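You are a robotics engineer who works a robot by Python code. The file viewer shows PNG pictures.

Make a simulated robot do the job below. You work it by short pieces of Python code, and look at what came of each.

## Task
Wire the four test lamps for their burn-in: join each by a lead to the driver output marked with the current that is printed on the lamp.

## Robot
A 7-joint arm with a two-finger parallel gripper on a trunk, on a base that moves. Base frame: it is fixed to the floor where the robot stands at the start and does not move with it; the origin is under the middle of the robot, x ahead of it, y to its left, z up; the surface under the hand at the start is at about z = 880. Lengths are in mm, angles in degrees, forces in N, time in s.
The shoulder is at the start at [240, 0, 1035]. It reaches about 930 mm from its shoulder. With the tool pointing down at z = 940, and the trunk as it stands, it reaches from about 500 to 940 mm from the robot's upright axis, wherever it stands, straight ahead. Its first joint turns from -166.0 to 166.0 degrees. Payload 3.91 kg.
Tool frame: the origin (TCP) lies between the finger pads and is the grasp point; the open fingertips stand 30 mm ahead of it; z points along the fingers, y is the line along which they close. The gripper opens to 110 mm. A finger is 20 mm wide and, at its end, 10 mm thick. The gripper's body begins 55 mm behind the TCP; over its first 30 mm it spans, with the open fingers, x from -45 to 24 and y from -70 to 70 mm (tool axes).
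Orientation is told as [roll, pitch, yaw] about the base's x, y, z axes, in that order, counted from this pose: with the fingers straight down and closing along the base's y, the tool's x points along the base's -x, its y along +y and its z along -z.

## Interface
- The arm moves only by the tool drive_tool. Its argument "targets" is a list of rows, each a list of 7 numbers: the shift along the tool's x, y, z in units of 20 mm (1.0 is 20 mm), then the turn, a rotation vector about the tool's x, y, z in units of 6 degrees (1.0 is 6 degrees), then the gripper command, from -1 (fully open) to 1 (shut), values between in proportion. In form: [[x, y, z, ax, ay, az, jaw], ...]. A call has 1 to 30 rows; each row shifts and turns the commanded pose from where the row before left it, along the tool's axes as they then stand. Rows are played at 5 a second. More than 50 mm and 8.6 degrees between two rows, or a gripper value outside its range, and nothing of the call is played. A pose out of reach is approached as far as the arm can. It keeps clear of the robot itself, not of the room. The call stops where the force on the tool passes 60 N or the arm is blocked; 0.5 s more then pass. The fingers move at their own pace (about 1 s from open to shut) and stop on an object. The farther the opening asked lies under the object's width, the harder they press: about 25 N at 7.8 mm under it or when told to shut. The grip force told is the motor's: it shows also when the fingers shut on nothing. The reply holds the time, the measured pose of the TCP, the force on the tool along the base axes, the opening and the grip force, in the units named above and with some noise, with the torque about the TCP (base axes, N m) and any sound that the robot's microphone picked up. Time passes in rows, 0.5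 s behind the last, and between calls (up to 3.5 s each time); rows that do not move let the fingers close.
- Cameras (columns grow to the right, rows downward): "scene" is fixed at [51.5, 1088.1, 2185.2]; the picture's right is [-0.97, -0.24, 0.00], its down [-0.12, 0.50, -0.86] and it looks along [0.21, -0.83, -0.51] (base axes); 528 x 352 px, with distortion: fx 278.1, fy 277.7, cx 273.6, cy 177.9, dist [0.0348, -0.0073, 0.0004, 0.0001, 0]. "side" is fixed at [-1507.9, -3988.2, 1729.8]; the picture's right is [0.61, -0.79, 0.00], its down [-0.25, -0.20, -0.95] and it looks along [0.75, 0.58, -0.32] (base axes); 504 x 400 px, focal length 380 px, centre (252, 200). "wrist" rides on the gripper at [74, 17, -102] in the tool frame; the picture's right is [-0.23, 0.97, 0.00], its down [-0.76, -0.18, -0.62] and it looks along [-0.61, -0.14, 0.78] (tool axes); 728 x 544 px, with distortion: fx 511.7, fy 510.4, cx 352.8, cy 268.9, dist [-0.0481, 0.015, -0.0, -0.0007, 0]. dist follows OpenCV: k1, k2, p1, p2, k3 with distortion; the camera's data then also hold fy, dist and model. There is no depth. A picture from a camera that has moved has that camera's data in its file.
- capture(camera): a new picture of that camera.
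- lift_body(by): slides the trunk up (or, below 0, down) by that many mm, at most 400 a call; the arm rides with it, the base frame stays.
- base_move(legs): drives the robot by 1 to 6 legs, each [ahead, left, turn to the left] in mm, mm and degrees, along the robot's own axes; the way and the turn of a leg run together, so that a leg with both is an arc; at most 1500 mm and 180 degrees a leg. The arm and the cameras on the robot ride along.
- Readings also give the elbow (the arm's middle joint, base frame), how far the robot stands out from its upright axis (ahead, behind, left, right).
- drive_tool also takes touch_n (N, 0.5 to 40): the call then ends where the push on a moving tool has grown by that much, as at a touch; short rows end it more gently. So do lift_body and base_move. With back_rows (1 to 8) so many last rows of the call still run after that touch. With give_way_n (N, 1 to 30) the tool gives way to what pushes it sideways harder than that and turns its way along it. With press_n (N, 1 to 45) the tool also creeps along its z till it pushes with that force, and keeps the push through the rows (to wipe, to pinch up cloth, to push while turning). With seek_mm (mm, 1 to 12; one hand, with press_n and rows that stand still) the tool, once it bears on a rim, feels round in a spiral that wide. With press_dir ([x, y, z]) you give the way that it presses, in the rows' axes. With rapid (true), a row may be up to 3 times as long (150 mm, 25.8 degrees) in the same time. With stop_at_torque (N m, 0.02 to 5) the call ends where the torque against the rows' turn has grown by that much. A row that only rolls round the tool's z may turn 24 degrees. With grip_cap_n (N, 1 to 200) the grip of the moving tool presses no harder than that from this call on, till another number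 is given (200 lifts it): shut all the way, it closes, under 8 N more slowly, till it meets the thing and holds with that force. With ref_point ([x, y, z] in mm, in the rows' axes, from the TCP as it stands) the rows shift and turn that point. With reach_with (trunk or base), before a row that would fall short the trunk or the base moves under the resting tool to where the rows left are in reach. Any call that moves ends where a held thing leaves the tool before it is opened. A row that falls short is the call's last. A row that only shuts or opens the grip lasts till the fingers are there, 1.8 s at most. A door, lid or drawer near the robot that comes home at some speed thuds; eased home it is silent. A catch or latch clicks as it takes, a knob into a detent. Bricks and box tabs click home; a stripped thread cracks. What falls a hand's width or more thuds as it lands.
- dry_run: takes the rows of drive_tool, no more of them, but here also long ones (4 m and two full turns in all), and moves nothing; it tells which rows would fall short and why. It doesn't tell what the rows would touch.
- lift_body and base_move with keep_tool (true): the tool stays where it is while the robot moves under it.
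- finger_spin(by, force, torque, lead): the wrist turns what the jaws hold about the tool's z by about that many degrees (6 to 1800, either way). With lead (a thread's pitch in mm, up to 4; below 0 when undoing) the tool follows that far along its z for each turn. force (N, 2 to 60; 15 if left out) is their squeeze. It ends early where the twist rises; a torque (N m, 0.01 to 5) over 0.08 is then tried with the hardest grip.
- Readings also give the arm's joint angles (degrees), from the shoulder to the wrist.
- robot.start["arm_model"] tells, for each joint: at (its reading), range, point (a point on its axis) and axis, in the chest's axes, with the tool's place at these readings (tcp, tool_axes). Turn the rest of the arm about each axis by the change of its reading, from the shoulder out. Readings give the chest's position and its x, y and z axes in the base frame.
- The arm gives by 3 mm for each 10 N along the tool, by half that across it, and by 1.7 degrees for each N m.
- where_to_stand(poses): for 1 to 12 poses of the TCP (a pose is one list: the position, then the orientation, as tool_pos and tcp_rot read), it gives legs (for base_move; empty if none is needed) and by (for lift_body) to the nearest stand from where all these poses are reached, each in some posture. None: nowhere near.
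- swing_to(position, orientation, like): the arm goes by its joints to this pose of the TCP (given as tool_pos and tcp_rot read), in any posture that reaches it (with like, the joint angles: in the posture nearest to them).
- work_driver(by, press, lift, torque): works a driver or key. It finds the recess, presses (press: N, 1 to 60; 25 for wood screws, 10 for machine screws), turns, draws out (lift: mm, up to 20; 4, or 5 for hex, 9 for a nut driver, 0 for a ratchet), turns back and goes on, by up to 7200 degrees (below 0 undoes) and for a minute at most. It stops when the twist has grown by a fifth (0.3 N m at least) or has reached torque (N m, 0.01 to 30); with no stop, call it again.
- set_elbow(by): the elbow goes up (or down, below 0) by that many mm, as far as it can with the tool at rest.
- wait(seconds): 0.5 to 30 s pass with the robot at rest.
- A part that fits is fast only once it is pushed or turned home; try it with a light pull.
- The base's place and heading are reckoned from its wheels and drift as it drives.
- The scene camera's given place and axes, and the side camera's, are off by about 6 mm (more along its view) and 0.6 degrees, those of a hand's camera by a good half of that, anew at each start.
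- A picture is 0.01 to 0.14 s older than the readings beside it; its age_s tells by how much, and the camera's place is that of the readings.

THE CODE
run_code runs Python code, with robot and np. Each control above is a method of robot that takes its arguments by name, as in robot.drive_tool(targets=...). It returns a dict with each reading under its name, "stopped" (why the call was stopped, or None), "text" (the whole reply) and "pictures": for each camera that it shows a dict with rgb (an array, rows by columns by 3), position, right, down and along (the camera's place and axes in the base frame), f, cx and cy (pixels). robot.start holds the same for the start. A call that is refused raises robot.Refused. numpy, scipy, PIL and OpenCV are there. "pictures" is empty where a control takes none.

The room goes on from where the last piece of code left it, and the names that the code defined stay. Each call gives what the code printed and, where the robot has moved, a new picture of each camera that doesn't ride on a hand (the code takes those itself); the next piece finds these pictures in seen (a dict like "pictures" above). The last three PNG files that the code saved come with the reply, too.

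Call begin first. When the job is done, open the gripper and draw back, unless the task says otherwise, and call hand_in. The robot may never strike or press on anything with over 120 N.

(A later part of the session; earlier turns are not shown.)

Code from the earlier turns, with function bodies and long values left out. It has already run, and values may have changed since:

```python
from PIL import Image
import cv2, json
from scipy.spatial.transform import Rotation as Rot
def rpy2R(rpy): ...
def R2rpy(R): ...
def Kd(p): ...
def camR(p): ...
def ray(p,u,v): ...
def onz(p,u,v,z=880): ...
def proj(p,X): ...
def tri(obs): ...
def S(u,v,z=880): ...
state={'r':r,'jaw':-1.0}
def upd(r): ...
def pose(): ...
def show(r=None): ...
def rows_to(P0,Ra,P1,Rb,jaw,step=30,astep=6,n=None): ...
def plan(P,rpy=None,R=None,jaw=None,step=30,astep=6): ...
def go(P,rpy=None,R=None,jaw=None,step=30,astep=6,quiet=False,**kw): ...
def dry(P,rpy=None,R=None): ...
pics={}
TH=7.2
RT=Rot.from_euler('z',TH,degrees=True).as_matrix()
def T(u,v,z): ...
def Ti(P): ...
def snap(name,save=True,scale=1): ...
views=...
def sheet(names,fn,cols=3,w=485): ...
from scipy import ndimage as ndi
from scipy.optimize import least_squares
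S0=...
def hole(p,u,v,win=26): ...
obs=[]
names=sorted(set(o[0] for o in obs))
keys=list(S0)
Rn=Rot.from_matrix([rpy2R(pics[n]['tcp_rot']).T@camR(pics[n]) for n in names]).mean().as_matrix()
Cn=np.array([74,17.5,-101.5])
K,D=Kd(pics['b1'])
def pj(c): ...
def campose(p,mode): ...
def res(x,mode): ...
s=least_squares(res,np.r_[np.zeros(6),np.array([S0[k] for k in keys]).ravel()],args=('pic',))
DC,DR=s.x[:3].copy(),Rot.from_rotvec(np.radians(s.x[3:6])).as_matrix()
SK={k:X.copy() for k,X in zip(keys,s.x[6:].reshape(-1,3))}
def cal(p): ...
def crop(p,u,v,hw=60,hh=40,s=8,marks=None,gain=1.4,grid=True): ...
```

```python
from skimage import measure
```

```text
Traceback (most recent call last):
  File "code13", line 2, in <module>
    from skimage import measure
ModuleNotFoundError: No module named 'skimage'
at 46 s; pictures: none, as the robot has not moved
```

```python
def yel(p):
    c=p['rgb'].astype(float)
    return (np.minimum(c[...,0],c[...,1]*1.15)-c[...,2])/(c.sum(2)/3+25)
def yblobs(p,th=0.3,minA=60):
    y=yel(p); c=p['rgb'].astype(float)
    m=(y>th)&(c[...,1]>0.68*c[...,0])
    lab,n=ndi.label(m); out=[]
    for i in range(1,n+1):
        mm=lab==i
        if mm.sum()<minA: continue
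        ys,xs=np.nonzero(mm); out.append((xs.mean(),ys.mean(),mm))
    return out
def outline(p,u,v):
    b=min(yblobs(p),key=lambda b:np.hypot(b[0]-u,b[1]-v)); mm=b[2]
    ys,xs=np.nonzero(mm); x0,x1,y0,y1=max(0,xs.min()-6),xs.max()+7,max(0,ys.min()-6),ys.max()+7
    c=p['rgb'].astype(np.float32)[y0:y1,x0:x1]; y=(c[...,0]+c[...,1])/2-c[...,2]
    ins=ndi.binary_erosion(mm[y0:y1,x0:x1],iterations=2); 
    if ins.sum()==0: ins=mm[y0:y1,x0:x1]
    outs=~ndi.binary_dilation(mm[y0:y1,x0:x1],iterations=3)
    ii=ndi.distance_transform_edt(~ins,return_distances=False,return_indices=True); oi=ndi.distance_transform_edt(~outs,return_distances=False,return_indices=True)
    a=(y-y[oi[0],oi[1]])/np.maximum(y[ii[0],ii[1]]-y[oi[0],oi[1]],5)
    a=cv2.resize(a.astype(np.float32),None,fx=4,fy=4,interpolation=cv2.INTER_LINEAR)
    cs,_=cv2.findContours((a>0.5).astype(np.uint8),cv2.RETR_EXTERNAL,cv2.CHAIN_APPROX_NONE)
    c=max(cs,key=cv2.contourArea)[:,0,:]
    return (c+.5)/4-.5+[x0,y0]
ANG=np.radians(np.arange(0,360,7.5)); DIRS=np.c_[np.cos(ANG),np.sin(ANG)]
SG=np.array([[a,b,c] for a in(-1,1) for b in(-1,1) for c in(-1,1)],float)
def boxsup(p,X,R,dims,rr=1.5):
    V=X+(SG*(np.array(dims)/2-rr))@R.T
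    uv=proj(p,V); z=(V-p['position'])@p['along']
    return (uv@DIRS.T+(rr*p['f']/z)[:,None]).max(0)
def Rz(a): return Rot.from_euler('z',a,degrees=True).as_matrix()
for lab_,X0,yaw0,vs in [('Al',T(858,180,887),97,['b1','c10','c11']),('Ar',T(847,-560,887),-83,['b3','c1','c2'])]:
    ob=[]
    for n in vs:
        q=cal(pics[n]); u,v=proj(q,X0)[0]; ob.append((q,(outline(q,u,v)@DIRS.T).max(0)))
    f=lambda x: np.concatenate([boxsup(q,x[:3],Rz(x[3]),x[4:7],x[7])-h for q,h in ob])
    s=least_squares(f,np.r_[X0,yaw0,30,14,14,1.5])
    print(lab_,Ti(s.x[:3]),s.x[3:],np.sqrt(np.mean(s.fun**2)))
    if lab_=='Al': print('tip',Ti(onz(cal(pics['c11']),372.5,117,s.x[2])),'relief end',Ti(onz(cal(pics['c11']),260,129,s.x[2])))
    else: print('tip',Ti(onz(cal(pics['c1']),397.5,81,s.x[2])),'relief end',Ti(onz(cal(pics['c1']),517,70,s.x[2])))
```

```text
Al [862.5 176.6 885. ] [96.1 27.6 13.5 12.7  2.4] 0.8727072519819472
tip [863.8 199.8 885. ] relief end [862.2 152.4 885. ]
Ar [ 848.4 -565.4  882.6] [-84.5  27.6  12.9  12.6   1.9] 1.0356015203045081
tip [ 848.  -588.8  882.6] relief end [ 849.4 -541.4  882.6]
at 46 s; pictures: none, as the robot has not moved
```

```python
AM=robot.start['arm_model']; QA=np.array(AM['at']); QR=np.array(AM['range']); AP=np.array(AM['point']); AX=np.array(AM['axis']); AX=AX/np.linalg.norm(AX,axis=1)[:,None]
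print(robot.start['chest axes'],state['r']['chest axes'])
def fk(q,r=None,dz=0):
    r=r or state['r']; Cp=np.array(r['chest position'])+[0,0,dz]; Cr=np.array(r['chest axes']).T
    R=np.eye(3); t=np.zeros(3); pts=[]
    for i in range(7):
        pts.append(R@AP[i]+t)
        Ri=Rot.from_rotvec(AX[i]*np.radians(q[i]-QA[i])).as_matrix()
        t=t+R@(AP[i]-Ri@AP[i]); R=R@Ri
    P=R@np.array(AM['tcp'])+t; Rt=R@np.array(AM['tool_axes']).T
    return Cp+Cr@P,Cr@Rt,np.array(pts)@Cr.T+Cp
P_,R_,pts=fk(state['r']['joint angles']); print(P_,R2rpy(R_),state['r']['tool_pos'],state['r']['tcp_rot'],pts[3],state['r']['elbow'])
def ik(P,R,q0,dz=0,w=0.02,m=3):
    def f(q):
        p,r,_=fk(q,dz=dz); return np.r_[p-P,np.degrees(Rot.from_matrix(r@R.T).as_rotvec())*5,w*(q-q0)]
    s=least_squares(f,np.clip(q0,QR[:,0]+m+.1,QR[:,1]-m-.1),bounds=(QR[:,0]+m,QR[:,1]-m))
    return s.x,np.linalg.norm(s.fun[:6])
tests=dict(Al=(T(800,170,910),97),Bl=(T(733,150,910),97),Cl=(T(567,200,910),97),Dl=(T(516,130,910),97),red=(T(880,182,946),7),d350=(T(880,-113,946),7),d900=(T(880,-324,946),7),blu=(T(878,-618,946),7),Ar=(T(800,-555,910),-83),Br=(T(733,-571,910),-83),Cr=(T(577,-505,910),-83),Dr=(T(621,-546,910),-83))
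for lab_,q0 in [('now',[-45,110,80,110,90,90,100]),('flip',[-45,110,80,110,-90,-90,-80]),('right',[45,110,-80,110,-90,90,-80])]:
    print(lab_)
    for k,(P,y) in tests.items():
        q,e=ik(P,rpy2R([0,-22,y]),np.array(q0,float)); print('  ',k,q.round(0),round(e,1),Ti(fk(q)[2][3]).round(0))
```

```text
[[1.0, 0.0, 0.0], [0.0, 1.0, 0.0], [0.0, 0.0, 1.0]] [[0.9927, 0.1202, 0.0], [-0.1202, 0.9927, 0.0], [0.0, 0.0, 1.0]]
[787.  287.2 975.6] [  0. -25.  15.] [786.7, 288.5, 976.3] [0.1, -25.0, 15.0] [ 362.6  205.9 1055.6] [361.5, 208.4, 1054.9]
now
   Al [-75. 104.  94.  87.  98.  91.  78.] 0.0 [ 441.  134. 1111.]
   Bl [-85. 105.  92. 103.  96.  92.  72.] 0.0 [ 380.  148. 1123.]
   Cl [-114.  103.   86.  122.   98.   90.   81.] 0.0 [ 206.  140. 1114.]
   Dl [-121.  101.   81.  137.   97.   94.   74.] 0.0 [ 161.  125. 1103.]
   red [-76.  97.  84.  80.  90.  75. 169.] 39.9 [ 433.  143. 1079.]
   d350 [-62. 100.  82. 102.  93.  79. 138.] 0.0 [ 513.   99. 1095.]
   d900 [-37. 104.  86. 100.  95.  82. 115.] 0.0 [ 615.  -16. 1117.]
   blu [  9. 102.  92.  61.  99.  87. 109.] 0.0 [ 654. -289. 1103.]
   Ar [-17. 101.  90. 103.  90.  65. 169.] 86.2 [ 663. -129. 1095.]
   Br [-15.  96.  84. 107.  90.  72. 169.] 51.1 [ 668. -138. 1068.]
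   Cr [-25.  94.  79. 132.  87.  75. 162.] 0.0 [ 654.  -77. 1058.]
   Dr [-19.  93.  81. 120.  87.  75. 167.] 0.0 [ 665. -113. 1055.]
flip
   Al [ -75.  104.   94.   87.  -82.  -91. -102.] 0.0 [ 440.  134. 1111.]
   Bl [ -85.  105.   92.  103.  -84.  -92. -108.] 0.0 [ 380.  148. 1123.]
   Cl [-114.  103.   86.  122.  -82.  -90.  -99.] 0.0 [ 206.  140. 1114.]
   Dl [-121.  101.   81.  137.  -83.  -94. -106.] 0.0 [ 161.  125. 1103.]
   red [-73.  94.  79.  71. -91. -80.   2.] 0.0 [ 452.  138. 1061.]
   d350 [-62. 100.  82. 102. -87. -79. -42.] 0.0 [ 513.  100. 1095.]
   d900 [-37. 104.  86. 100. -85. -82. -65.] 0.0 [ 615.  -16. 1117.]
   blu [  9. 102.  92.  62. -81. -87. -71.] 0.0 [ 654. -289. 1103.]
   Ar [-13.  90.  80.  88. -96. -79.  16.] 0.0 [ 672. -146. 1035.]
   Br [-14.  91.  81.  99. -94. -77.   5.] 0.0 [ 671. -143. 1041.]
   Cr [-25.  94.  79. 132. -93. -75. -18.] 0.0 [ 654.  -77. 1058.]
   Dr [-19.  93.  81. 120. -93. -75. -13.] 0.0 [ 665. -113. 1055.]
right
   Al [  15.  100.  -90.  102.  -90.   66. -169.] 84.3 [ 664. -257. 1093.]
   Bl [  19.   95.  -83.  111.  -90.   73. -169.] 52.7 [ 663. -279. 1065.]
   Cl [  10.   96.  -82.  122.  -89.   73. -156.] 0.0 [ 671. -222. 1071.]
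   Dl [  18.   97.  -79.  137.  -89.   74. -149.] 0.0 [ 662. -277. 1076.]
   red [  -2.  103.  -92.   71.  -98.   86. -107.] 0.0 [ 663. -150. 1110.]
   d350 [  43.  104.  -85.  102.  -95.   81. -119.] 0.0 [ 593. -406. 1117.]
   d900 [  65.   99.  -82.  100.  -93.   79. -144.] 0.0 [ 492. -503. 1090.]
   blu [  77.   99.  -86.   78.  -90.   72. -169.] 61.9 [ 425. -534. 1086.]
   Ar [ 74. 104. -95.  88. -97.  91. -77.] 0.0 [ 442. -521. 1116.]
   Br [ 85. 106. -93.  99. -96.  90. -76.] 0.0 [ 375. -538. 1124.]
   Cr [109. 105. -84. 132. -95.  93. -67.] 0.0 [ 232. -533. 1127.]
   Dr [103. 106. -88. 120. -96.  90. -72.] 0.0 [ 268. -539. 1130.]
at 46 s; pictures: none, as the robot has not moved
```

```python
go(T(760,100,1080),[0,-22,25],quiet=True)
go(T(680,-150,1150),[0,-22,15])
qa=np.array(state['r']['joint angles']); qb=qa.copy(); qb[4]-=180; qb[5]*=-1; qb[6]-=180
for t in np.linspace(0,1,9):
    q=qa+(qb-qa)*t; P_,R_,pts=fk(q); print(q.round(0),Ti(P_).round(0),'cam',Ti(P_+R_@Cn).round(0),'wrist',Ti(pts[5]).round(0))
```

```text
t 50.2 pos [692.4, -59.3, 1151.2] rot [0.0, -22.3, 15.0] F [0.7, 0.2, 0.2] M [0.01, 0.03, -0.03] w 109.9 ff 0.1 stop None
   q [-77.3, 112.8, 48.6, 119.6, 68.0, 99.9, 118.4] elbow [392.3, 164.4, 1194.5] base [96.2, -182.7, 6.8] trunk [-550.0, 132.0]
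    ["joints allow a turn about the tool's z of: [50.0, -10.0]"]
[-77. 113.  49. 120.  68. 100. 118.] [ 681. -146. 1150.] cam [ 572. -143. 1216.] wrist [ 604. -156. 1340.]
[-77. 113.  49. 120.  46.  75.  96.] [ 658. -260. 1172.] cam [ 559. -227. 1243.] wrist [ 604. -156. 1340.]
[-77. 113.  49. 120.  23.  50.  73.] [ 637. -338. 1250.] cam [ 558. -276. 1328.] wrist [ 604. -156. 1340.]
[-77. 113.  49. 120.   0.  25.  51.] [ 650. -356. 1347.] cam [ 600. -261. 1415.] wrist [ 604. -156. 1340.]
[-77. 113.  49. 120. -22.   0.  28.] [ 703. -322. 1410.] cam [ 672. -202. 1439.] wrist [ 604. -156. 1340.]
[-77. 113.  49. 120. -44. -25.   6.] [ 768. -263. 1401.] cam [ 725. -145. 1382.] wrist [ 604. -156. 1340.]
[-77. 113.  49. 120. -67. -50. -17.] [ 801. -208. 1324.] cam [ 716. -121. 1290.] wrist [ 604. -156. 1340.]
[-77. 113.  49. 120. -90. -75. -39.] [ 771. -172. 1223.] cam [ 652. -127. 1225.] wrist [ 604. -156. 1340.]
[ -77.  113.   49.  120. -112. -100.  -62.] [ 681. -146. 1150.] cam [ 572. -143. 1216.] wrist [ 604. -156. 1340.]
at 50 s; pictures: scene, side
```

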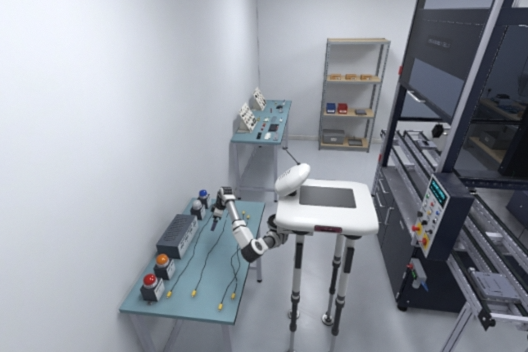

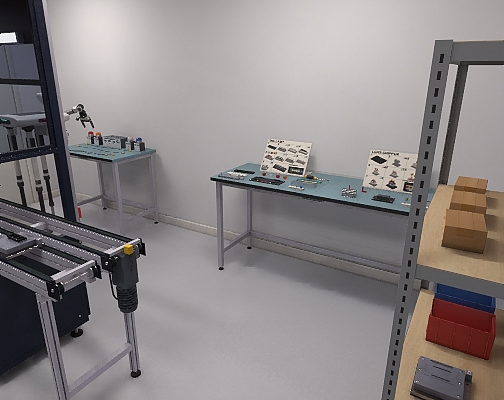

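```python
for t in [0.36,0.66,1.0]:
    q=qa+(qb-qa)*t; P_,R_,_=fk(q)
    try:
        r=upd(robot.swing_to(position=[float(a) for a in P_],orientation=[float(a) for a in R2rpy(R_)],like=[float(a) for a in q])); show(r)
        if r['stopped']: break
    except robot.Refused as e:
        print('refused',e); break
```

```text
t 52.4 pos [685.6, -274.1, 1337.1] rot [-85.0, 77.4, 24.1] F [-0.2, -0.2, -1.1] M [0.0, 0.02, 0.01] w 109.9 ff 0.0 stop None
   q [-76.1, 111.8, 48.1, 119.5, 7.1, 28.0, 50.0] elbow [401.3, 166.2, 1190.7] base [96.2, -182.8, 6.8] trunk [-550.0, 132.0]
t 54.4 pos [805.1, -146.3, 1383.9] rot [103.0, -17.6, -113.4] F [-0.9, 0.3, 0.5] M [0.02, 0.01, 0.01] w 109.9 ff 0.0 stop None
   q [-79.0, 114.4, 49.1, 119.8, -49.8, -30.4, -3.4] elbow [383.6, 164.5, 1203.3] base [96.2, -182.8, 6.8] trunk [-550.0, 132.0]
t 56.5 pos [691.7, -60.1, 1150.1] rot [-0.2, -22.3, 15.2] F [0.3, 0.1, 0.0] M [0.0, 0.02, 0.07] w 109.9 ff 0.0 stop None
   q [-76.1, 111.4, 47.7, 119.7, -111.3, -101.8, -62.6] elbow [399.8, 165.7, 1187.0] base [96.2, -182.8, 6.8] trunk [-550.0, 132.0]
at 57 s; pictures: scene, side
```

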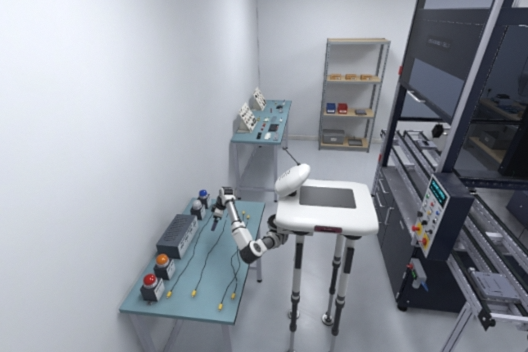

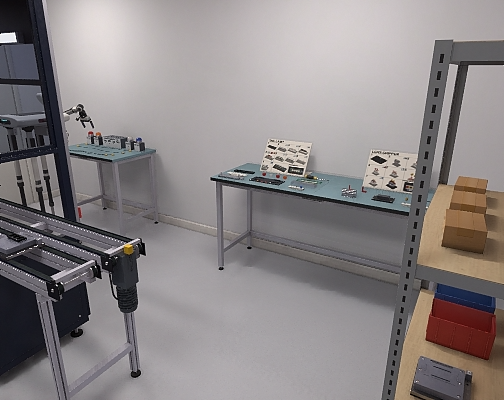

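```python
gm=np.ones((544,728),np.uint8)
cv2.fillPoly(gm,[np.array([[0,378],[15,375],[85,262],[112,248],[140,200],[175,194],[202,248],[154,366],[605,292],[537,185],[537,115],[575,108],[615,148],[648,152],[728,235],[728,544],[0,544]])],0)
ZT=878.
def mosaic(ns,fn,z=None,u0=460,u1=1020,v0=-720,v1=320,s=1.4):
    z=ZT+3 if z is None else z
    W,H=int((v1-v0)*s),int((u1-u0)*s)
    vv,uu=np.meshgrid(v1-np.arange(W)/s,u1-np.arange(H)/s)
    X=np.stack([uu,vv,np.full_like(uu,z)],-1).reshape(-1,3)@RT.T
    out=np.zeros((H*W,3),np.uint8); best=np.zeros(H*W)
    for n in ns:
        q=cal(pics[n]); c=(X-q['position'])@camR(q); zz=np.maximum(c[:,2],1); xn,yn=c[:,0]/zz,c[:,1]/zz; r2=xn**2+yn**2
        k=1+D[0]*r2+D[1]*r2**2; px=K[0,0]*(xn*k+D[3]*(r2+2*xn**2))+K[0,2]; py=K[1,1]*(yn*k+2*D[3]*xn*yn)+K[1,2]
        mx,my=px.reshape(H,W).astype(np.float32),py.reshape(H,W).astype(np.float32)
        im=cv2.remap(q['rgb'],mx,my,cv2.INTER_LINEAR).reshape(-1,3); m=cv2.remap(gm,mx,my,cv2.INTER_NEAREST).ravel()*(c[:,2]>10)*(r2<1)
        sc_=m/np.linalg.norm(c,axis=1); b=sc_>best; out[b]=im[b]; best[b]=sc_[b]
    out=np.clip(out.reshape(H,W,3)*1.25,0,255).astype(np.uint8).copy()
    for v in range(-700,301,100): cv2.putText(out,str(v),(int((v1-v)*s)-15,H-12),0,.5,(255,255,0),1); cv2.line(out,(int((v1-v)*s),H-8),(int((v1-v)*s),H),(255,255,0),1)
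    for u in range(500,1001,100): cv2.putText(out,str(u),(10,int((u1-u)*s)+5),0,.5,(255,255,0),1); cv2.line(out,(0,int((u1-u)*s)),(8,int((u1-u)*s)),(255,255,0),1)
    Image.fromarray(out).save(fn)
def survey(tag,vs=(130,-90,-310,-530),us=(600,740),z=1120):
    ns=[]
    for j,u in enumerate(us):
        for v in (vs if j%2==0 else vs[::-1]):
            r=go(T(u,v,z),[0,0,20],jaw=-1,quiet=True,step=40)
            if r['stopped']: return ns
            n=f'{tag}_{u}_{v}'; snap(n,save=False); ns.append(n)
    mosaic(ns,tag+'.png'); return ns
ns=survey('m0',us=(560,700)); show()
```

```text
t 75.5 pos [676.7, 215.2, 1118.3] rot [-0.2, 0.2, 20.1] F [-0.6, -0.2, 0.0] M [-0.02, 0.03, -0.05] w 109.9 ff 0.0 stop None
   q [-86.1, 110.8, 67.9, 84.4, -110.4, -112.7, -19.7] elbow [348.7, 179.0, 1172.6] base [96.2, -182.8, 6.8] trunk [-550.0, 132.0]
    ['mean force: [0.08, 0.26, -0.37]']
at 76 s; pictures: scene, side, m0.png
```

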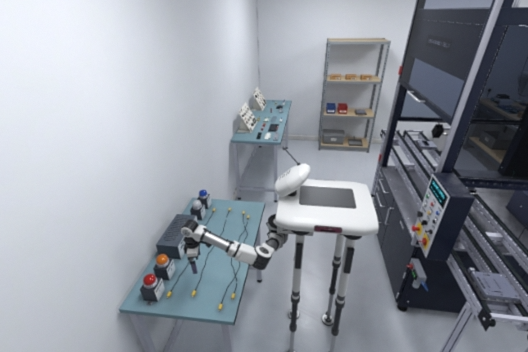

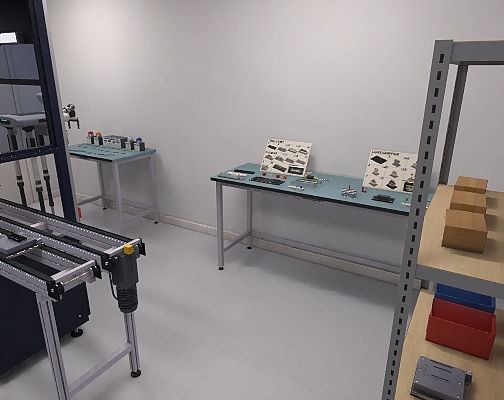

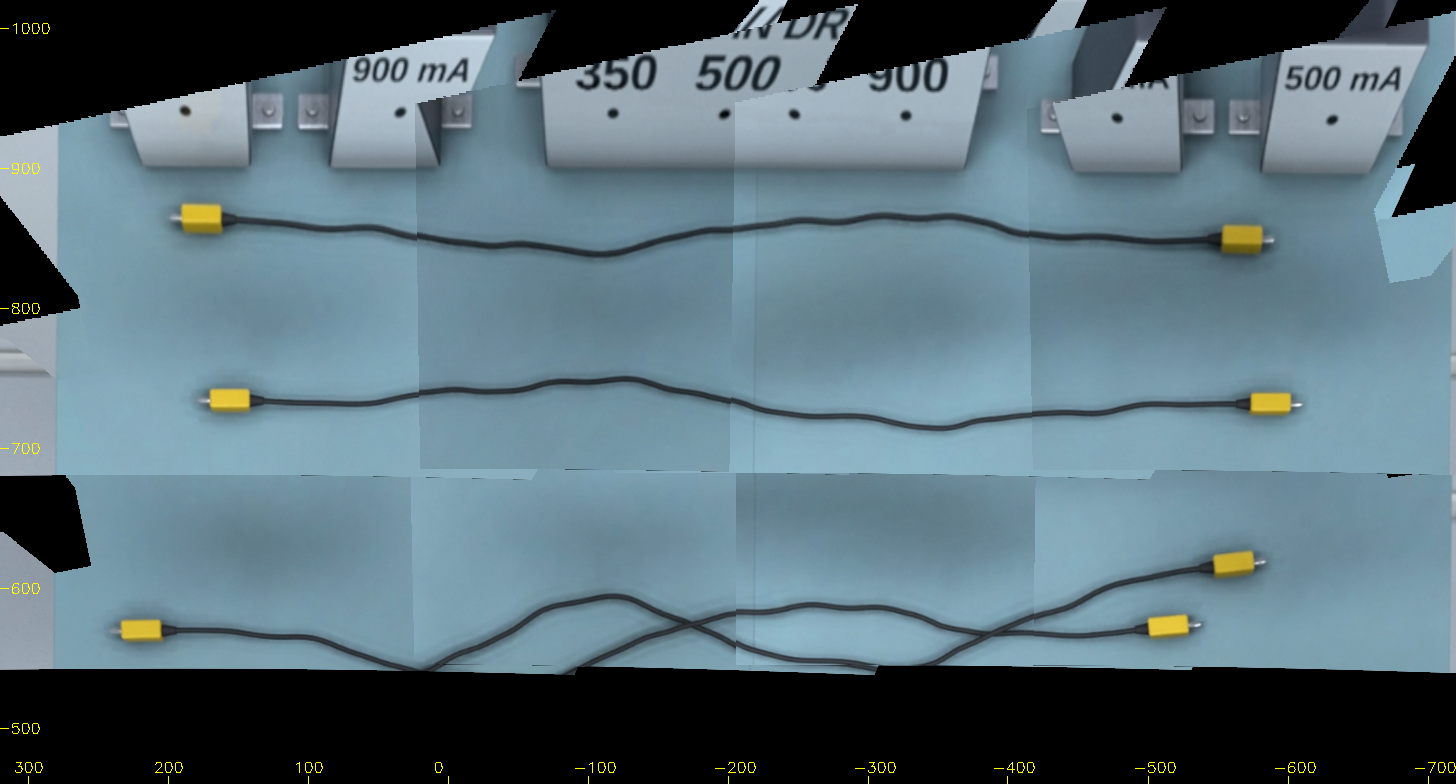

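```python
def jaw_for(w): return float(np.clip(1-2*w/110.,-1,1))
def setjaw(j,n=1):
    state['jaw']=j; r=upd(robot.drive_tool(targets=[[0,0,0,0,0,0,float(j)]]*n)); return r
PIT=-22
go(T(790,200,960),[0,PIT,6.8],jaw=jaw_for(12))
snap('f1',scale=1.5)
go(T(790,200,922),[0,PIT,6.8])
r=go(T(790,200,898),[0,PIT,6.8],step=1.5,touch_n=3)
r=upd(robot.wait(seconds=0.5)); show(r)
```

```text
t 77.4 pos [760.6, 296.4, 959.4] rot [-0.1, -21.8, 6.5] F [-0.3, -0.5, -0.6] M [0.01, 0.0, 0.0] w 12.5 ff 0.1 stop None
   q [-86.5, 90.4, 74.3, 86.0, -89.8, -83.8, 0.9] elbow [348.9, 208.1, 1055.8] base [96.2, -182.8, 6.8] trunk [-550.0, 132.0]
    ["joints allow a turn about the tool's z of: [170.0, -170.0]"]
t 79.4 pos [761.5, 298.3, 923.1] rot [-0.1, -22.2, 7.1] F [-0.3, 0.4, -0.2] M [0.01, 0.01, 0.01] w 12.5 ff 0.1 stop None
   q [-87.5, 86.8, 76.2, 87.7, -86.3, -81.4, 0.5] elbow [341.0, 206.8, 1031.8] base [96.2, -182.8, 6.8] trunk [-550.0, 132.0]
    ["joints allow a turn about the tool's z of: [170.0, -170.0]"]
t 82.1 pos [757.4, 297.8, 911.6] rot [0.0, -22.2, 6.7] F [-0.8, 0.0, -0.1] M [0.0, 0.0, 0.01] w 12.5 ff 0.0 stop stopped in row 11: the force on the tool changed by as much as was asked; the commanded pose now lies on the row's line, as far along as the tool got
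   q [-87.9, 85.6, 76.6, 88.3, -85.5, -81.0, 1.0] elbow [341.0, 205.4, 1020.7] base [96.2, -182.8, 6.8] trunk [-557.0, 126.0]
    ["joints allow a turn about the tool's z of: [170.0, -170.0]", "stopped in row 11: the force on the tool changed by as much as was asked; the commanded pose now lies on the row's line, as far along as the tool got"]
t 82.6 pos [757.5, 297.8, 911.6] rot [0.0, -22.2, 6.7] F [-0.3, 0.5, -0.1] M [-0.02, 0.02, 0.0] w 12.5 ff 0.1 stop None
   q [-87.9, 85.6, 76.6, 88.2, -85.5, -81.0, 1.1] elbow [341.0, 205.4, 1020.7] base [96.2, -182.8, 6.8] trunk [-557.0, 126.0]
    ['mean force: [-0.35, -0.5, 0.02]']
at 83 s; pictures: scene, side, f1.png
```

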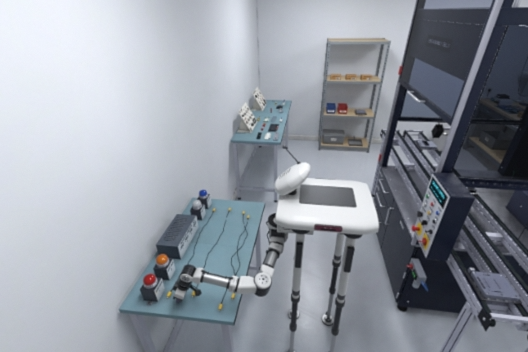

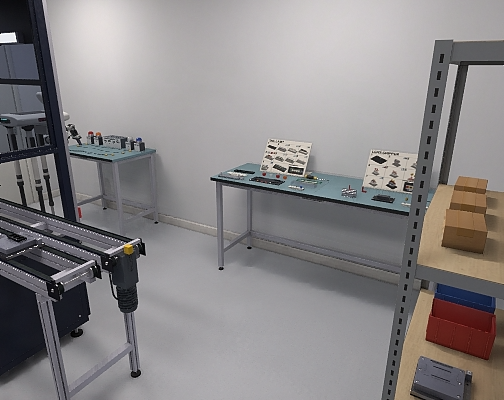

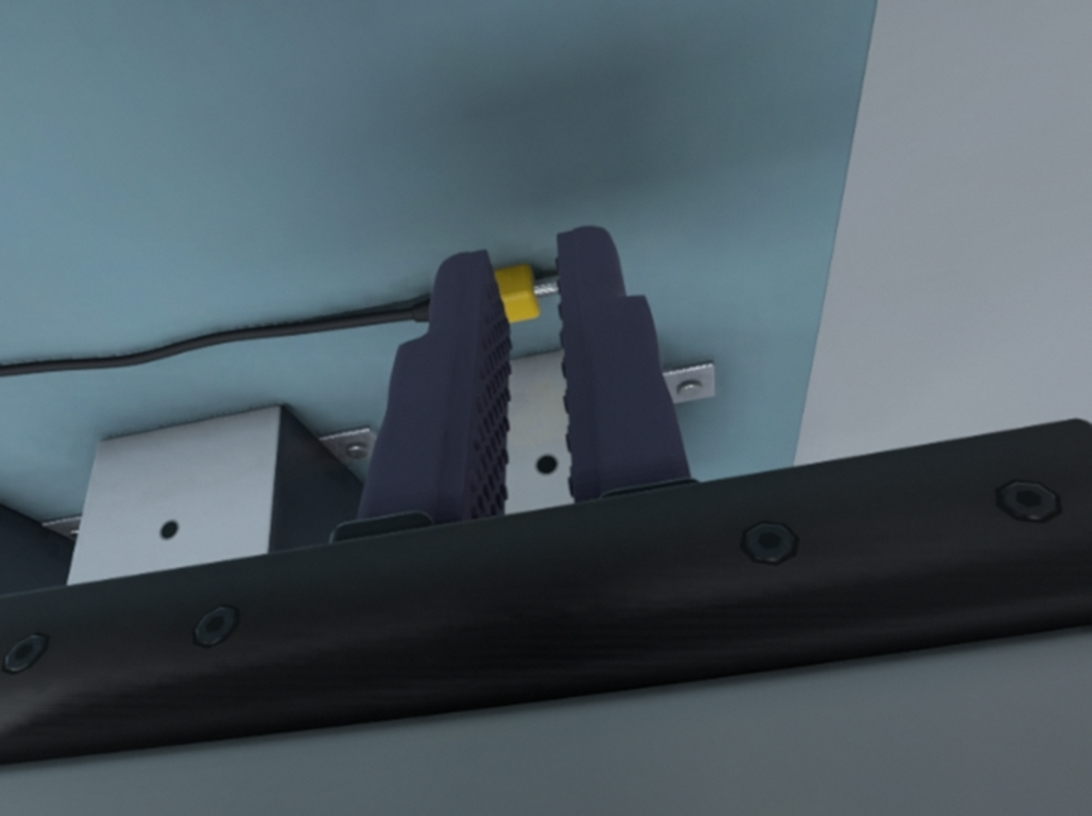

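```python
L=[];LC=[]
for i in range(8):
    r=upd(robot.wait(seconds=0.5)); L.append(r['tool_pos']+r['tcp_rot'])
    p_=robot.capture(camera='wrist')['pictures']['wrist']; Rt=rpy2R(r['tcp_rot']); LC.append(np.r_[p_['position'],p_['along']*57.3])
L=np.array(L);LC=np.array(LC); print(L); print(L.mean(0),np.round(L.std(0),2).tolist()); print(LC); 
print(rpy2R(L.mean(0)[3:]).T@(LC.mean(0)[:3]-L.mean(0)[:3]))
snap('f2',save=False)
Image.fromarray(np.hstack([crop(pics['f1'],350,210,90,80,s=4,gain=2),crop(pics['f2'],350,210,90,80,s=4,gain=2)])).save('k.png')
Image.fromarray(np.hstack([crop(pics['b3'],160,230,60,60,s=6,gain=2),crop(pics['b3'],570,160,60,60,s=6,gain=2)])).save('k2.png')
```

```text
[[757.5 297.8 911.6   0.  -22.2   6.7]
 [757.5 297.8 911.6   0.  -22.2   6.7]
 [757.5 297.8 911.6   0.  -22.2   6.7]
 [757.5 297.8 911.6   0.  -22.2   6.7]
 [757.5 297.8 911.6   0.  -22.2   6.7]
 [757.5 297.8 911.6   0.  -22.2   6.7]
 [757.5 297.8 911.6   0.  -22.2   6.7]
 [757.5 297.8 911.6   0.  -22.2   6.7]]
[757.5 297.8 911.6   0.  -22.2   6.7] [0.0, 0.0, 0.0, 0.0, 0.0, 0.0]
[[650.2 303.4 975.9  49.8  -2.4 -28.3]
 [650.2 303.3 975.9  49.8  -2.4 -28.3]
 [650.2 303.4 975.9  49.8  -2.4 -28.3]
 [650.2 303.3 975.9  49.8  -2.4 -28.3]
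 [650.2 303.3 975.9  49.8  -2.4 -28.3]
 [650.2 303.3 975.9  49.8  -2.4 -28.3]
 [650.2 303.3 975.9  49.8  -2.4 -28.3]
 [650.2 303.3 975.9  49.8  -2.4 -28.3]]
[ 73.8  18.  -99.6]
at 87 s; pictures: scene, side, k.png, k2.png
```

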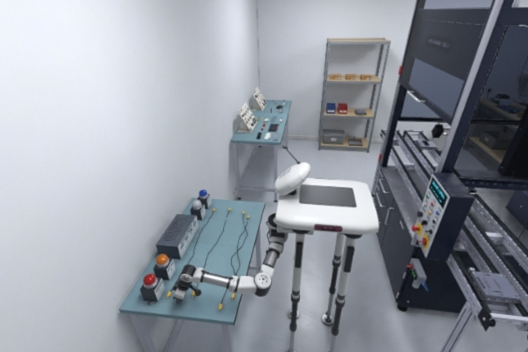

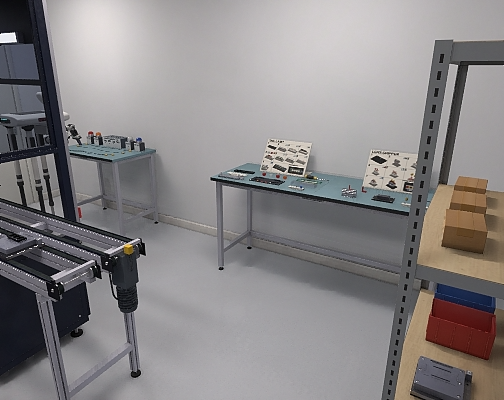

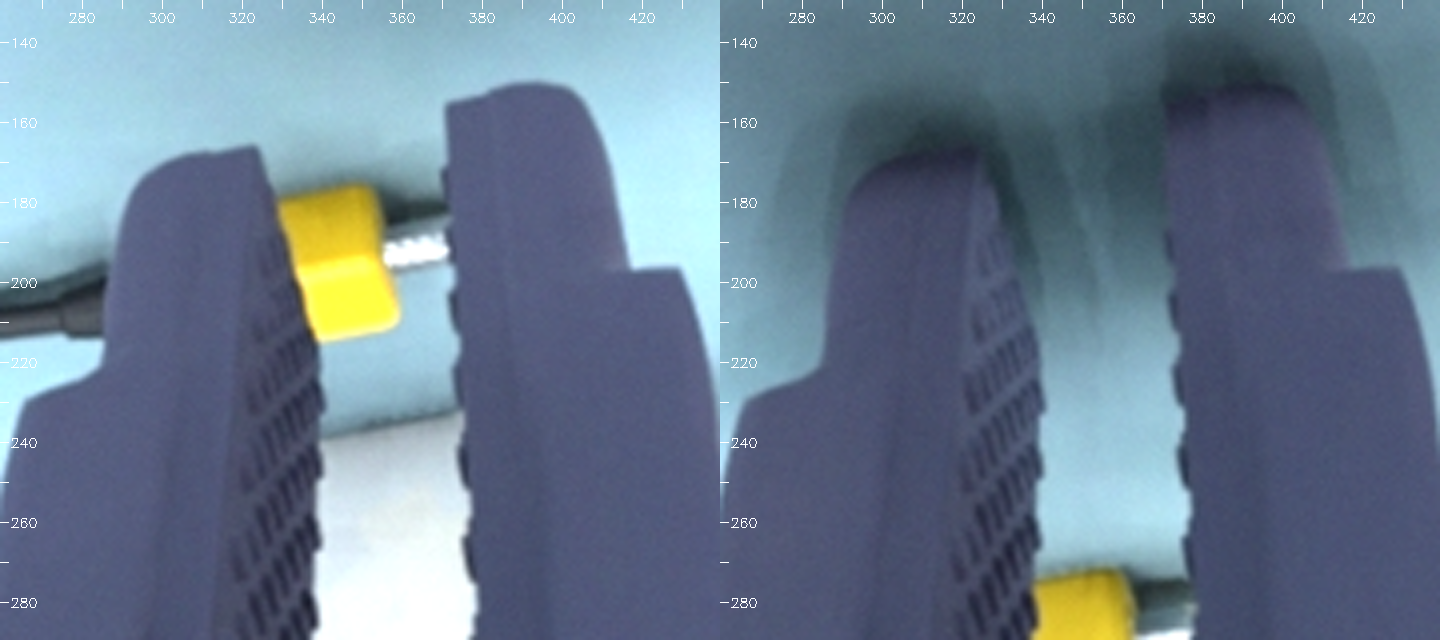

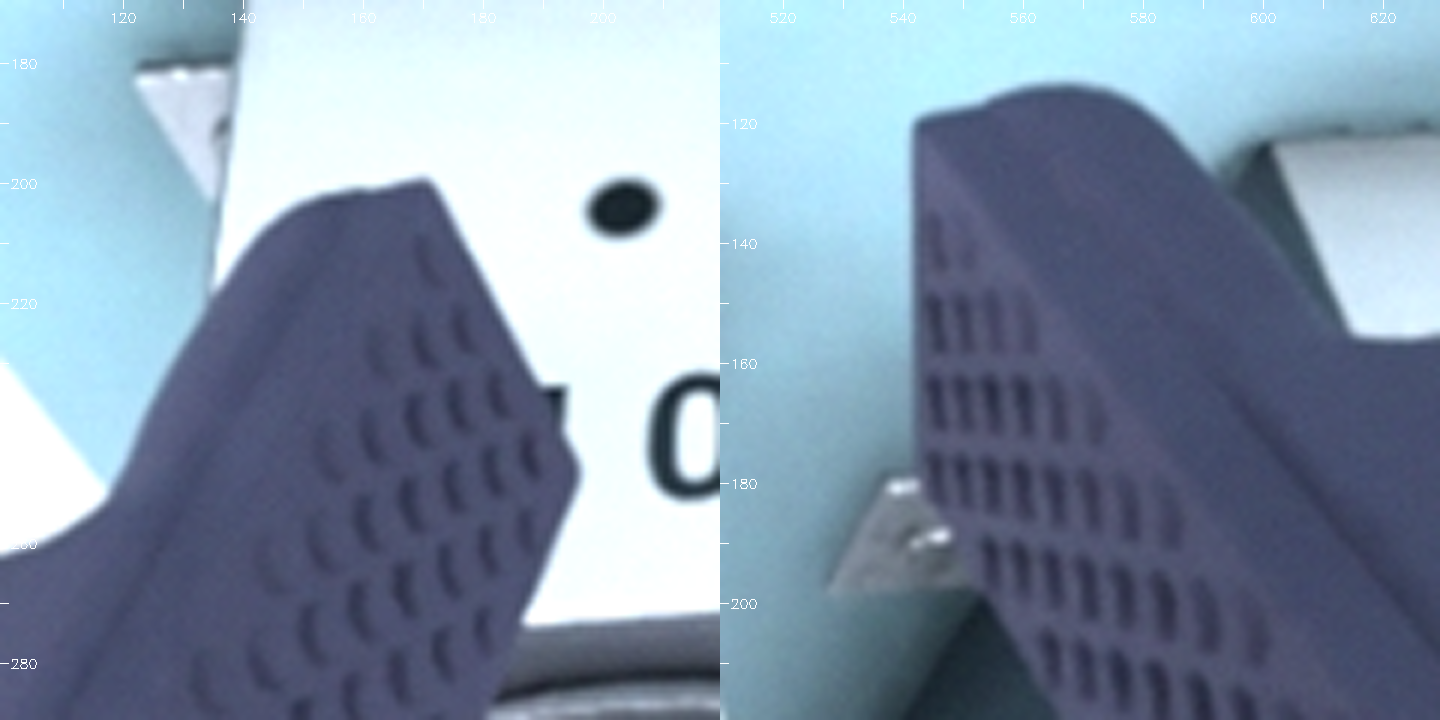

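```python
allp=[p_ for p_ in pics.values() if 'tool_pos' in p_]
cc=np.array([rpy2R(p_['tcp_rot']).T@(p_['position']-np.array(p_['tool_pos'])) for p_ in allp]); print(len(cc),cc.mean(0),cc.std(0))
Rn=Rot.from_matrix([rpy2R(p_['tcp_rot']).T@camR(p_) for p_ in allp]).mean().as_matrix()
Cn=np.array([74,17.4,-101.6])
def toolpose(p,a=0.5):
    R1=rpy2R(p['tcp_rot']);P1=np.array(p['tool_pos'],float)
    R2=camR(p)@Rn.T;P2=p['position']-R2@Cn
    return P1*(1-a)+P2*a, R1@Rot.from_rotvec(a*Rot.from_matrix(R1.T@R2).as_rotvec()).as_matrix()
FT=[(1,-54.95,171,199),(-1,-54.95,196.3,248),(1,54.95,542,119.5),(-1,54.95,542,182),(1,-6.25,324,166),(1,6.25,370.5,155)]
obs2=list(obs)
for n in [n for n in pics if n.startswith('m0_700') or n=='f1']:
    for k,X in SK.items():
        q=cal(pics[n])
        if (X-q['position'])@q['along']<50: continue
        u,v=proj(q,X)[0]; h=hole(q,u,v,14)
        if h and np.hypot(h[0]-u,h[1]-v)<7: obs2.append((n,k,h[0],h[1]))
print(len(obs),len(obs2))
def res2(x,a,wf=1):
    C=Cn+x[:3]; R=Rn@Rot.from_rotvec(np.radians(x[3:6])).as_matrix(); hw,zt,dy=x[6:9]; X=x[9:].reshape(-1,3); out=[]
    for n,k,u,v in obs2:
        P,Rt=toolpose(pics[n],a); out+=list(pj((Rt.T@(X[keys.index(k)]-P)-C)@R)[0]-[u,v])
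    for sx,y,u,v in FT: out+=list(wf*(pj((np.array([sx*hw,y+np.sign(y)*dy,zt])-C)@R)[0]-[u,v]))
    return np.r_[out,x[:3]/3,x[3:6]/0.35,(zt-30)/0.5,dy/0.5]
for a in [0,0.5,0.75,1]:
    s=least_squares(res2,np.r_[np.zeros(6),10,30,0,np.array([SK[k] for k in keys]).ravel()],args=(a,))
    n_=2*len(obs2)
    print(a,'rms',np.sqrt(np.mean(s.fun[:n_]**2)).round(2),np.round(s.x[:9],2).tolist(),s.fun[n_:n_+12])
    print((s.x[9:].reshape(-1,3)@RT).T)
```

```text
24 [  73.9   17.9 -100.9] [0.7 0.6 1. ]
33 43
0 rms 0.9 [1.48, -0.3, -5.2, 0.22, -0.02, 0.17, 9.93, 29.98, 0.89] [ 0.4  0.2  1.3  1.5 -0.8  0.1 -0.  -1.1 -0.7 -0.2  0.3  0.6]
[[ 902.5  901.9  901.   900.6  899.5  898.4  899.6  895.3]
 [ 182.3   47.2 -112.8 -183.  -253.1 -323.2 -483.1 -618.3]
 [ 926.1  925.3  925.   924.8  925.   924.6  923.2  925.6]]
0.5 rms 0.74 [1.43, -0.05, -4.77, 0.17, -0.11, 0.13, 9.92, 30.13, 0.84] [ 0.4  0.2  1.3  1.5 -0.6  0.1  0.2 -1.  -0.6 -0.2  0.1  0.7]
[[ 901.9  902.3  900.6  900.8  900.1  898.6  899.5  896.7]
 [ 182.2   47.1 -112.8 -182.8 -253.  -323.3 -482.7 -618. ]
 [ 926.2  924.5  924.7  924.3  924.3  924.6  923.3  924.4]]
0.75 rms 0.78 [1.4, 0.08, -4.56, 0.15, -0.16, 0.12, 9.92, 30.2, 0.82] [ 0.4  0.1  1.4  1.5 -0.5  0.1  0.3 -0.9 -0.5 -0.2  0.   0.7]
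[[ 901.6  902.5  900.5  900.9  900.4  898.8  899.4  897.4]
 [ 182.2   47.  -112.8 -182.7 -253.  -323.4 -482.6 -617.9]
 [ 926.2  924.1  924.6  924.   924.   924.7  923.4  923.7]]
1 rms 0.9 [1.38, 0.21, -4.36, 0.13, -0.21, 0.1, 9.91, 30.27, 0.79] [ 0.4  0.1  1.4  1.4 -0.4  0.2  0.4 -0.9 -0.5 -0.2 -0.   0.7]
[[ 901.3  902.7  900.3  901.   900.8  898.9  899.4  898.1]
 [ 182.1   46.9 -112.7 -182.7 -253.  -323.4 -482.4 -617.9]
 [ 926.2  923.7  924.5  923.7  923.7  924.7  923.5  923.1]]
at 87 s; pictures: none, as the robot has not moved
```

```python
s=least_squares(res2,np.r_[np.zeros(6),10,30,0,np.array([SK[k] for k in keys]).ravel()],args=(0.5,))
CC=Cn+s.x[:3]; RC=Rn@Rot.from_rotvec(np.radians(s.x[3:6])).as_matrix()
SK={k:X.copy() for k,X in zip(keys,s.x[9:].reshape(-1,3))}
SU=np.array([Ti(SK[k]) for k in keys]); lf=np.polyfit(SU[:,1],SU[:,0],1); print(lf[0],np.degrees(lf[0]),SU[:,0]-np.polyval(lf,SU[:,1]))
YI=TH-np.degrees(lf[0]); ZT=880.
def mkcam(p,P,Rt):
    q=dict(p); q['position']=P+Rt@CC; R=Rt@RC
    q['right'],q['down'],q['along']=R[:,0],R[:,1],R[:,2]; q['P']=P; q['R']=Rt; return q
def cal(p): return mkcam(p,*toolpose(p,0.5))
def intool(p): return mkcam(p,np.zeros(3),np.eye(3))
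for lab_,X0,yaw0,vs in [('Al',T(862,177,887),97,['b1','c10','c11','m0_700_130']),('Ar',T(848,-565,887),-83,['b3','c1','c2','m0_700_-530'])]:
    ob=[]
    for n in vs:
        q=cal(pics[n]); u,v=proj(q,X0)[0]; ob.append((q,(outline(q,u,v)@DIRS.T).max(0)))
    f=lambda x: np.concatenate([boxsup(q,x[:3],Rz(x[3]),x[4:7],x[7])-h for q,h in ob])
    s=least_squares(f,np.r_[X0,yaw0,30,14,14,1.5])
    print(lab_,Ti(s.x[:3]),s.x[3:],np.sqrt(np.mean(s.fun**2)))
DIM=np.array([27.8,13.0,13.0]); RR=2.0
def fitplug(n,X0,yaw0,z=886.3,draw=None):
    q=cal(pics[n]); u,v=proj(q,X0)[0]; o=outline(q,u,v); h=(o@DIRS.T).max(0)
    X1=onz(q,*o.mean(0),z)
    f=lambda x: boxsup(q,np.r_[x[:2],z],Rz(x[2]),DIM,RR)-h
    s=least_squares(f,np.r_[X1[:2],yaw0]); X=np.r_[s.x[:2],z]
    print(n,'plug',Ti(X),'yaw',round(s.x[2],1),'rms',np.sqrt(np.mean(s.fun**2)).round(2))
    if draw: Image.fromarray(crop(q,*o.mean(0),80,60,6,marks=wire(q,X,Rz(s.x[2])))).save(draw)
    return X,s.x[2]
def wire(q,X,R,col=(255,0,0)):
    V=X+(SG*DIM/2)@R.T; uv=proj(q,V); m=[]
    for i in range(8):
        for j in range(i):
            if np.abs(SG[i]-SG[j]).sum()==2: m.append((uv[[i,j]],col))
    m.append((proj(q,[X+R[:,0]*14,X+R[:,0]*23.4]),(0,255,0))); return m
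go(T(790,190,950),[0,PIT,YI])
go(T(845,172,950),[0,PIT,YI],jaw=jaw_for(50)); snap('g1',scale=1.5)
Xp,yp=fitplug('g1',T(862,177,886),97,draw='k.png')
print(Ti(onz(cal(pics['g1']),0,0)))
```

```text
0.006253988963598465 0.3583271727355879 [-0.7  0.5 -0.1  0.5  0.3 -0.8  1.1 -0.9]
Al [863.  177.2 886.5] [96.5 27.7 13.3 12.9  2.4] 0.8989359208980598
Ar [ 847.  -565.2  885.9] [-84.1  27.5  12.7  12.5   1.8] 0.7755859105703896
t 88.2 pos [760.3, 287.6, 949.1] rot [0.0, -21.8, 7.1] F [0.8, 0.0, 0.5] M [-0.01, 0.0, 0.01] w 12.5 ff 0.0 stop None
   q [-87.0, 88.2, 73.8, 88.6, -87.3, -84.4, -1.2] elbow [345.3, 208.5, 1041.8] base [96.2, -182.8, 6.8] trunk [-550.0, 132.0]
    ["joints allow a turn about the tool's z of: [170.0, -170.0]"]
t 89.1 pos [818.6, 278.7, 948.6] rot [-0.1, -21.7, 6.7] F [0.9, 0.2, -0.1] M [-0.02, 0.0, 0.01] w 50.4 ff 0.1 stop None
   q [-78.1, 88.9, 73.7, 80.3, -85.7, -84.1, -1.2] elbow [398.2, 202.4, 1045.3] base [96.2, -182.8, 6.8] trunk [-550.0, 132.0]
    ["joints allow a turn about the tool's z of: [170.0, -170.0]"]
g1 plug [862.9 176.4 886.3] yaw 96.1 rms 0.27
[797.3  89.7 880. ]
at 90 s; pictures: scene, side, g1.png, k.png
```

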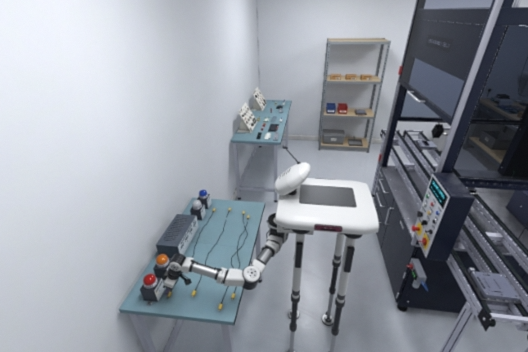

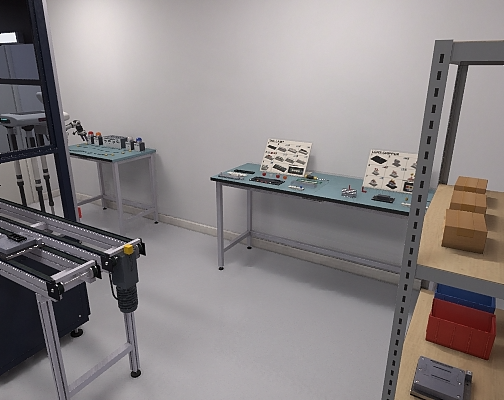

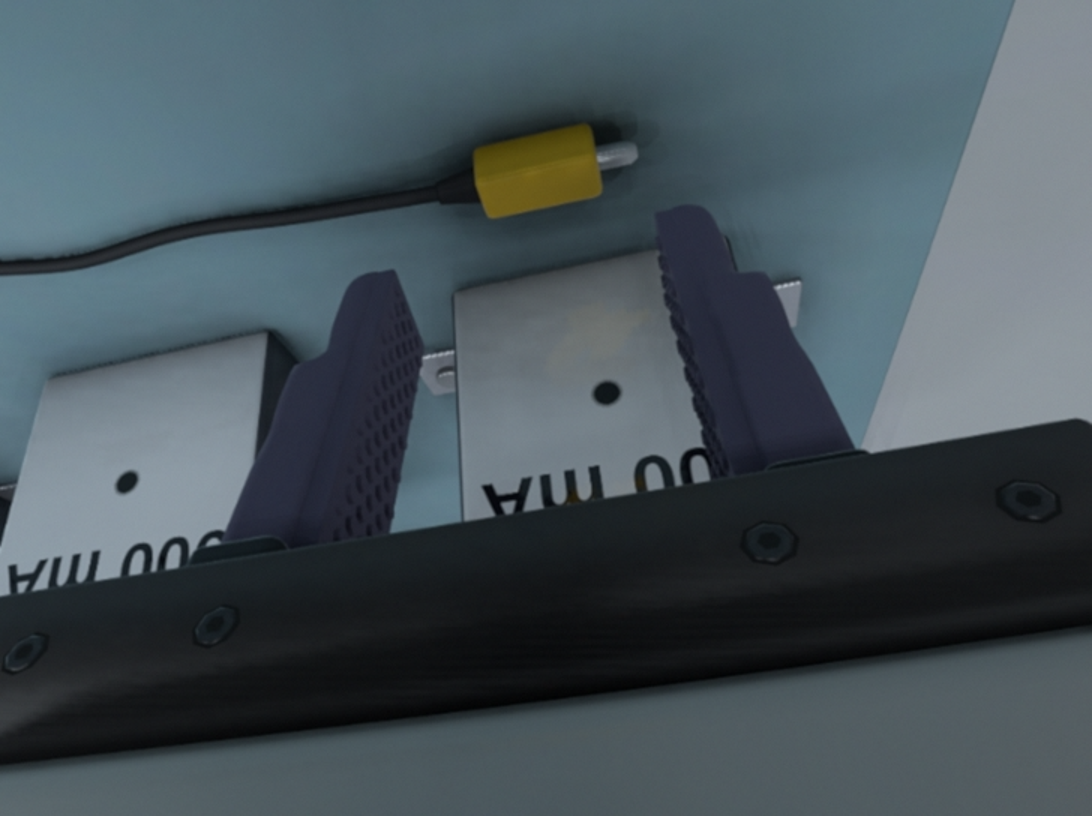

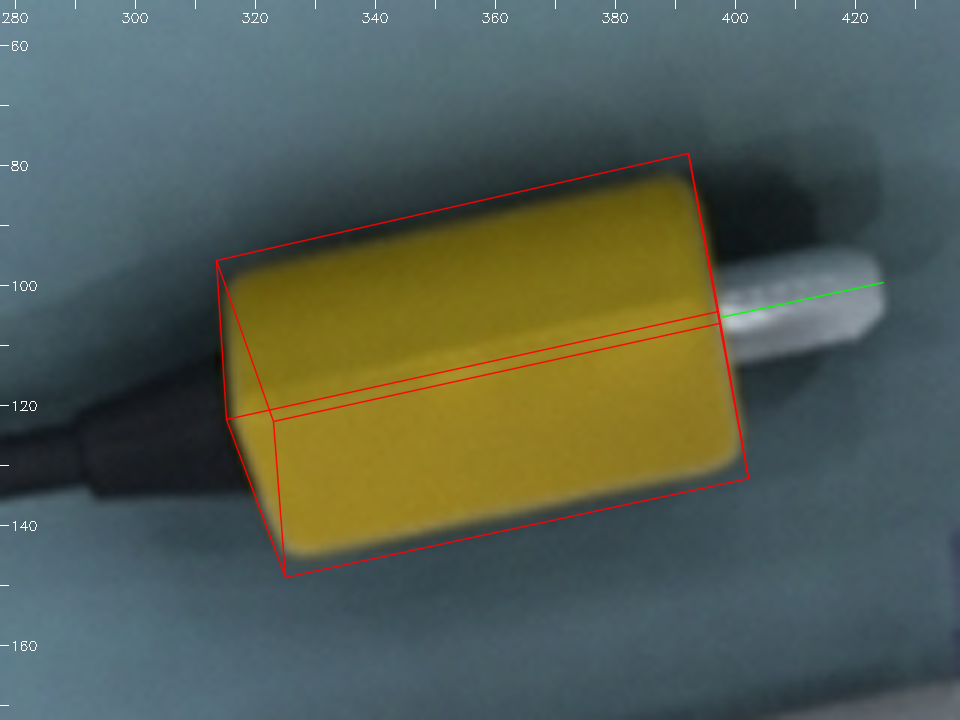

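```python
go(T(860,172,938),[0,PIT,YI],jaw=jaw_for(12),quiet=True)
r=go(T(875.5,172,934),[0,PIT,YI],step=4,touch_n=4)
if not r['stopped']:
    r=go(T(875.5,172,913.5),[0,PIT,YI],step=3,touch_n=4)
snap('g2',scale=1.3)
```

```text
t 92.1 pos [846.9, 278.8, 934.4] rot [0.0, -22.3, 7.1] F [-0.2, 0.5, -0.4] M [0.0, -0.03, -0.02] w 12.5 ff 0.1 stop None
   q [-73.9, 87.9, 74.4, 75.7, -83.5, -82.3, -1.0] elbow [424.7, 194.4, 1038.7] base [96.2, -182.8, 6.8] trunk [-557.0, 126.0]
    ["joints allow a turn about the tool's z of: [170.0, -170.0]"]
t 93.9 pos [846.8, 280.9, 914.8] rot [-0.1, -21.7, 7.1] F [0.1, 0.0, -0.2] M [-0.01, 0.02, 0.01] w 12.5 ff 0.0 stop None
   q [-73.9, 86.2, 75.2, 75.7, -82.2, -81.5, -0.6] elbow [424.2, 197.1, 1026.4] base [96.2, -182.8, 6.8] trunk [-557.0, 126.0]
    ["joints allow a turn about the tool's z of: [170.0, -170.0]"]
at 94 s; pictures: scene, side, g2.png
```

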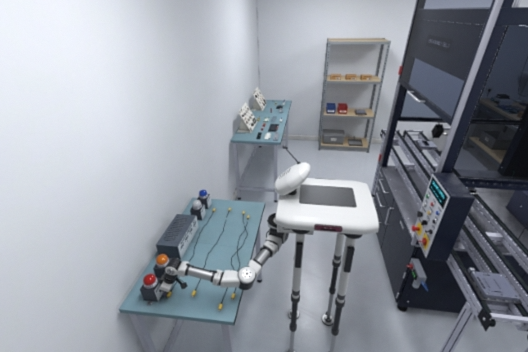

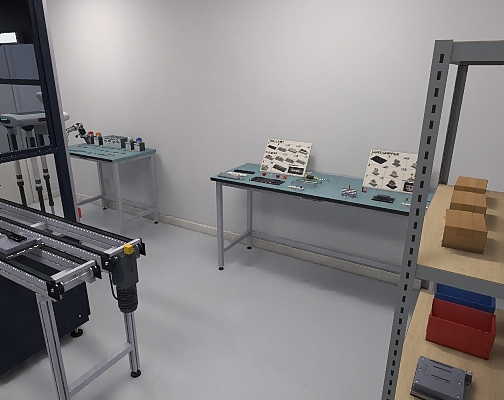

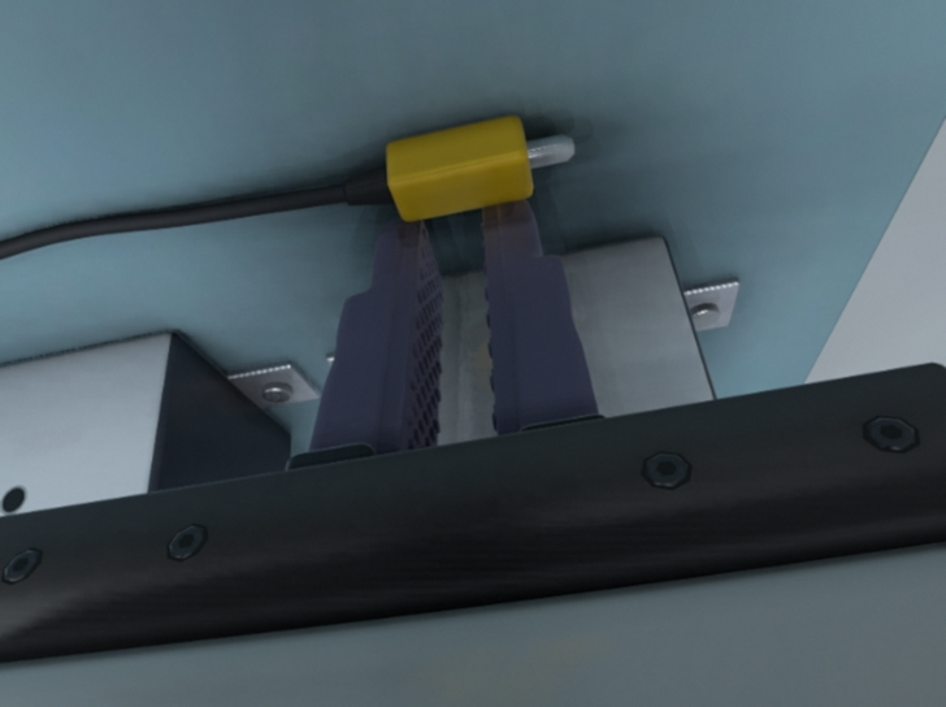

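```python
r=go(T(815,170,914),[0,PIT,YI],step=5,touch_n=8)
snap('g3',scale=1)
go(T(822,170,930),[0,PIT,YI],quiet=True)
go(T(815,170,975),[0,PIT,YI],jaw=jaw_for(60)); snap('g4',scale=1)
```

```text
t 97.4 pos [786.4, 271.6, 913.3] rot [-0.1, -22.0, 6.6] F [0.7, 0.2, 0.6] M [0.0, -0.04, -0.04] w 12.6 ff 0.0 stop None
   q [-83.7, 83.5, 74.8, 88.9, -81.7, -83.0, -3.0] elbow [366.2, 204.2, 1016.6] base [96.2, -182.8, 6.8] trunk [-557.0, 126.0]
    ["joints allow a turn about the tool's z of: [170.0, -170.0]"]
t 99.7 pos [787.3, 270.8, 975.7] rot [-0.2, -22.0, 6.8] F [0.4, 0.6, -0.1] M [-0.03, -0.03, -0.03] w 59.7 ff 0.1 stop None
   q [-81.9, 87.6, 69.7, 86.2, -85.1, -88.1, -2.9] elbow [374.8, 208.2, 1043.4] base [96.2, -182.8, 6.8] trunk [-554.0, 128.0]
    ["joints allow a turn about the tool's z of: [170.0, -170.0]"]
at 100 s; pictures: scene, side, g3.png, g4.png
```

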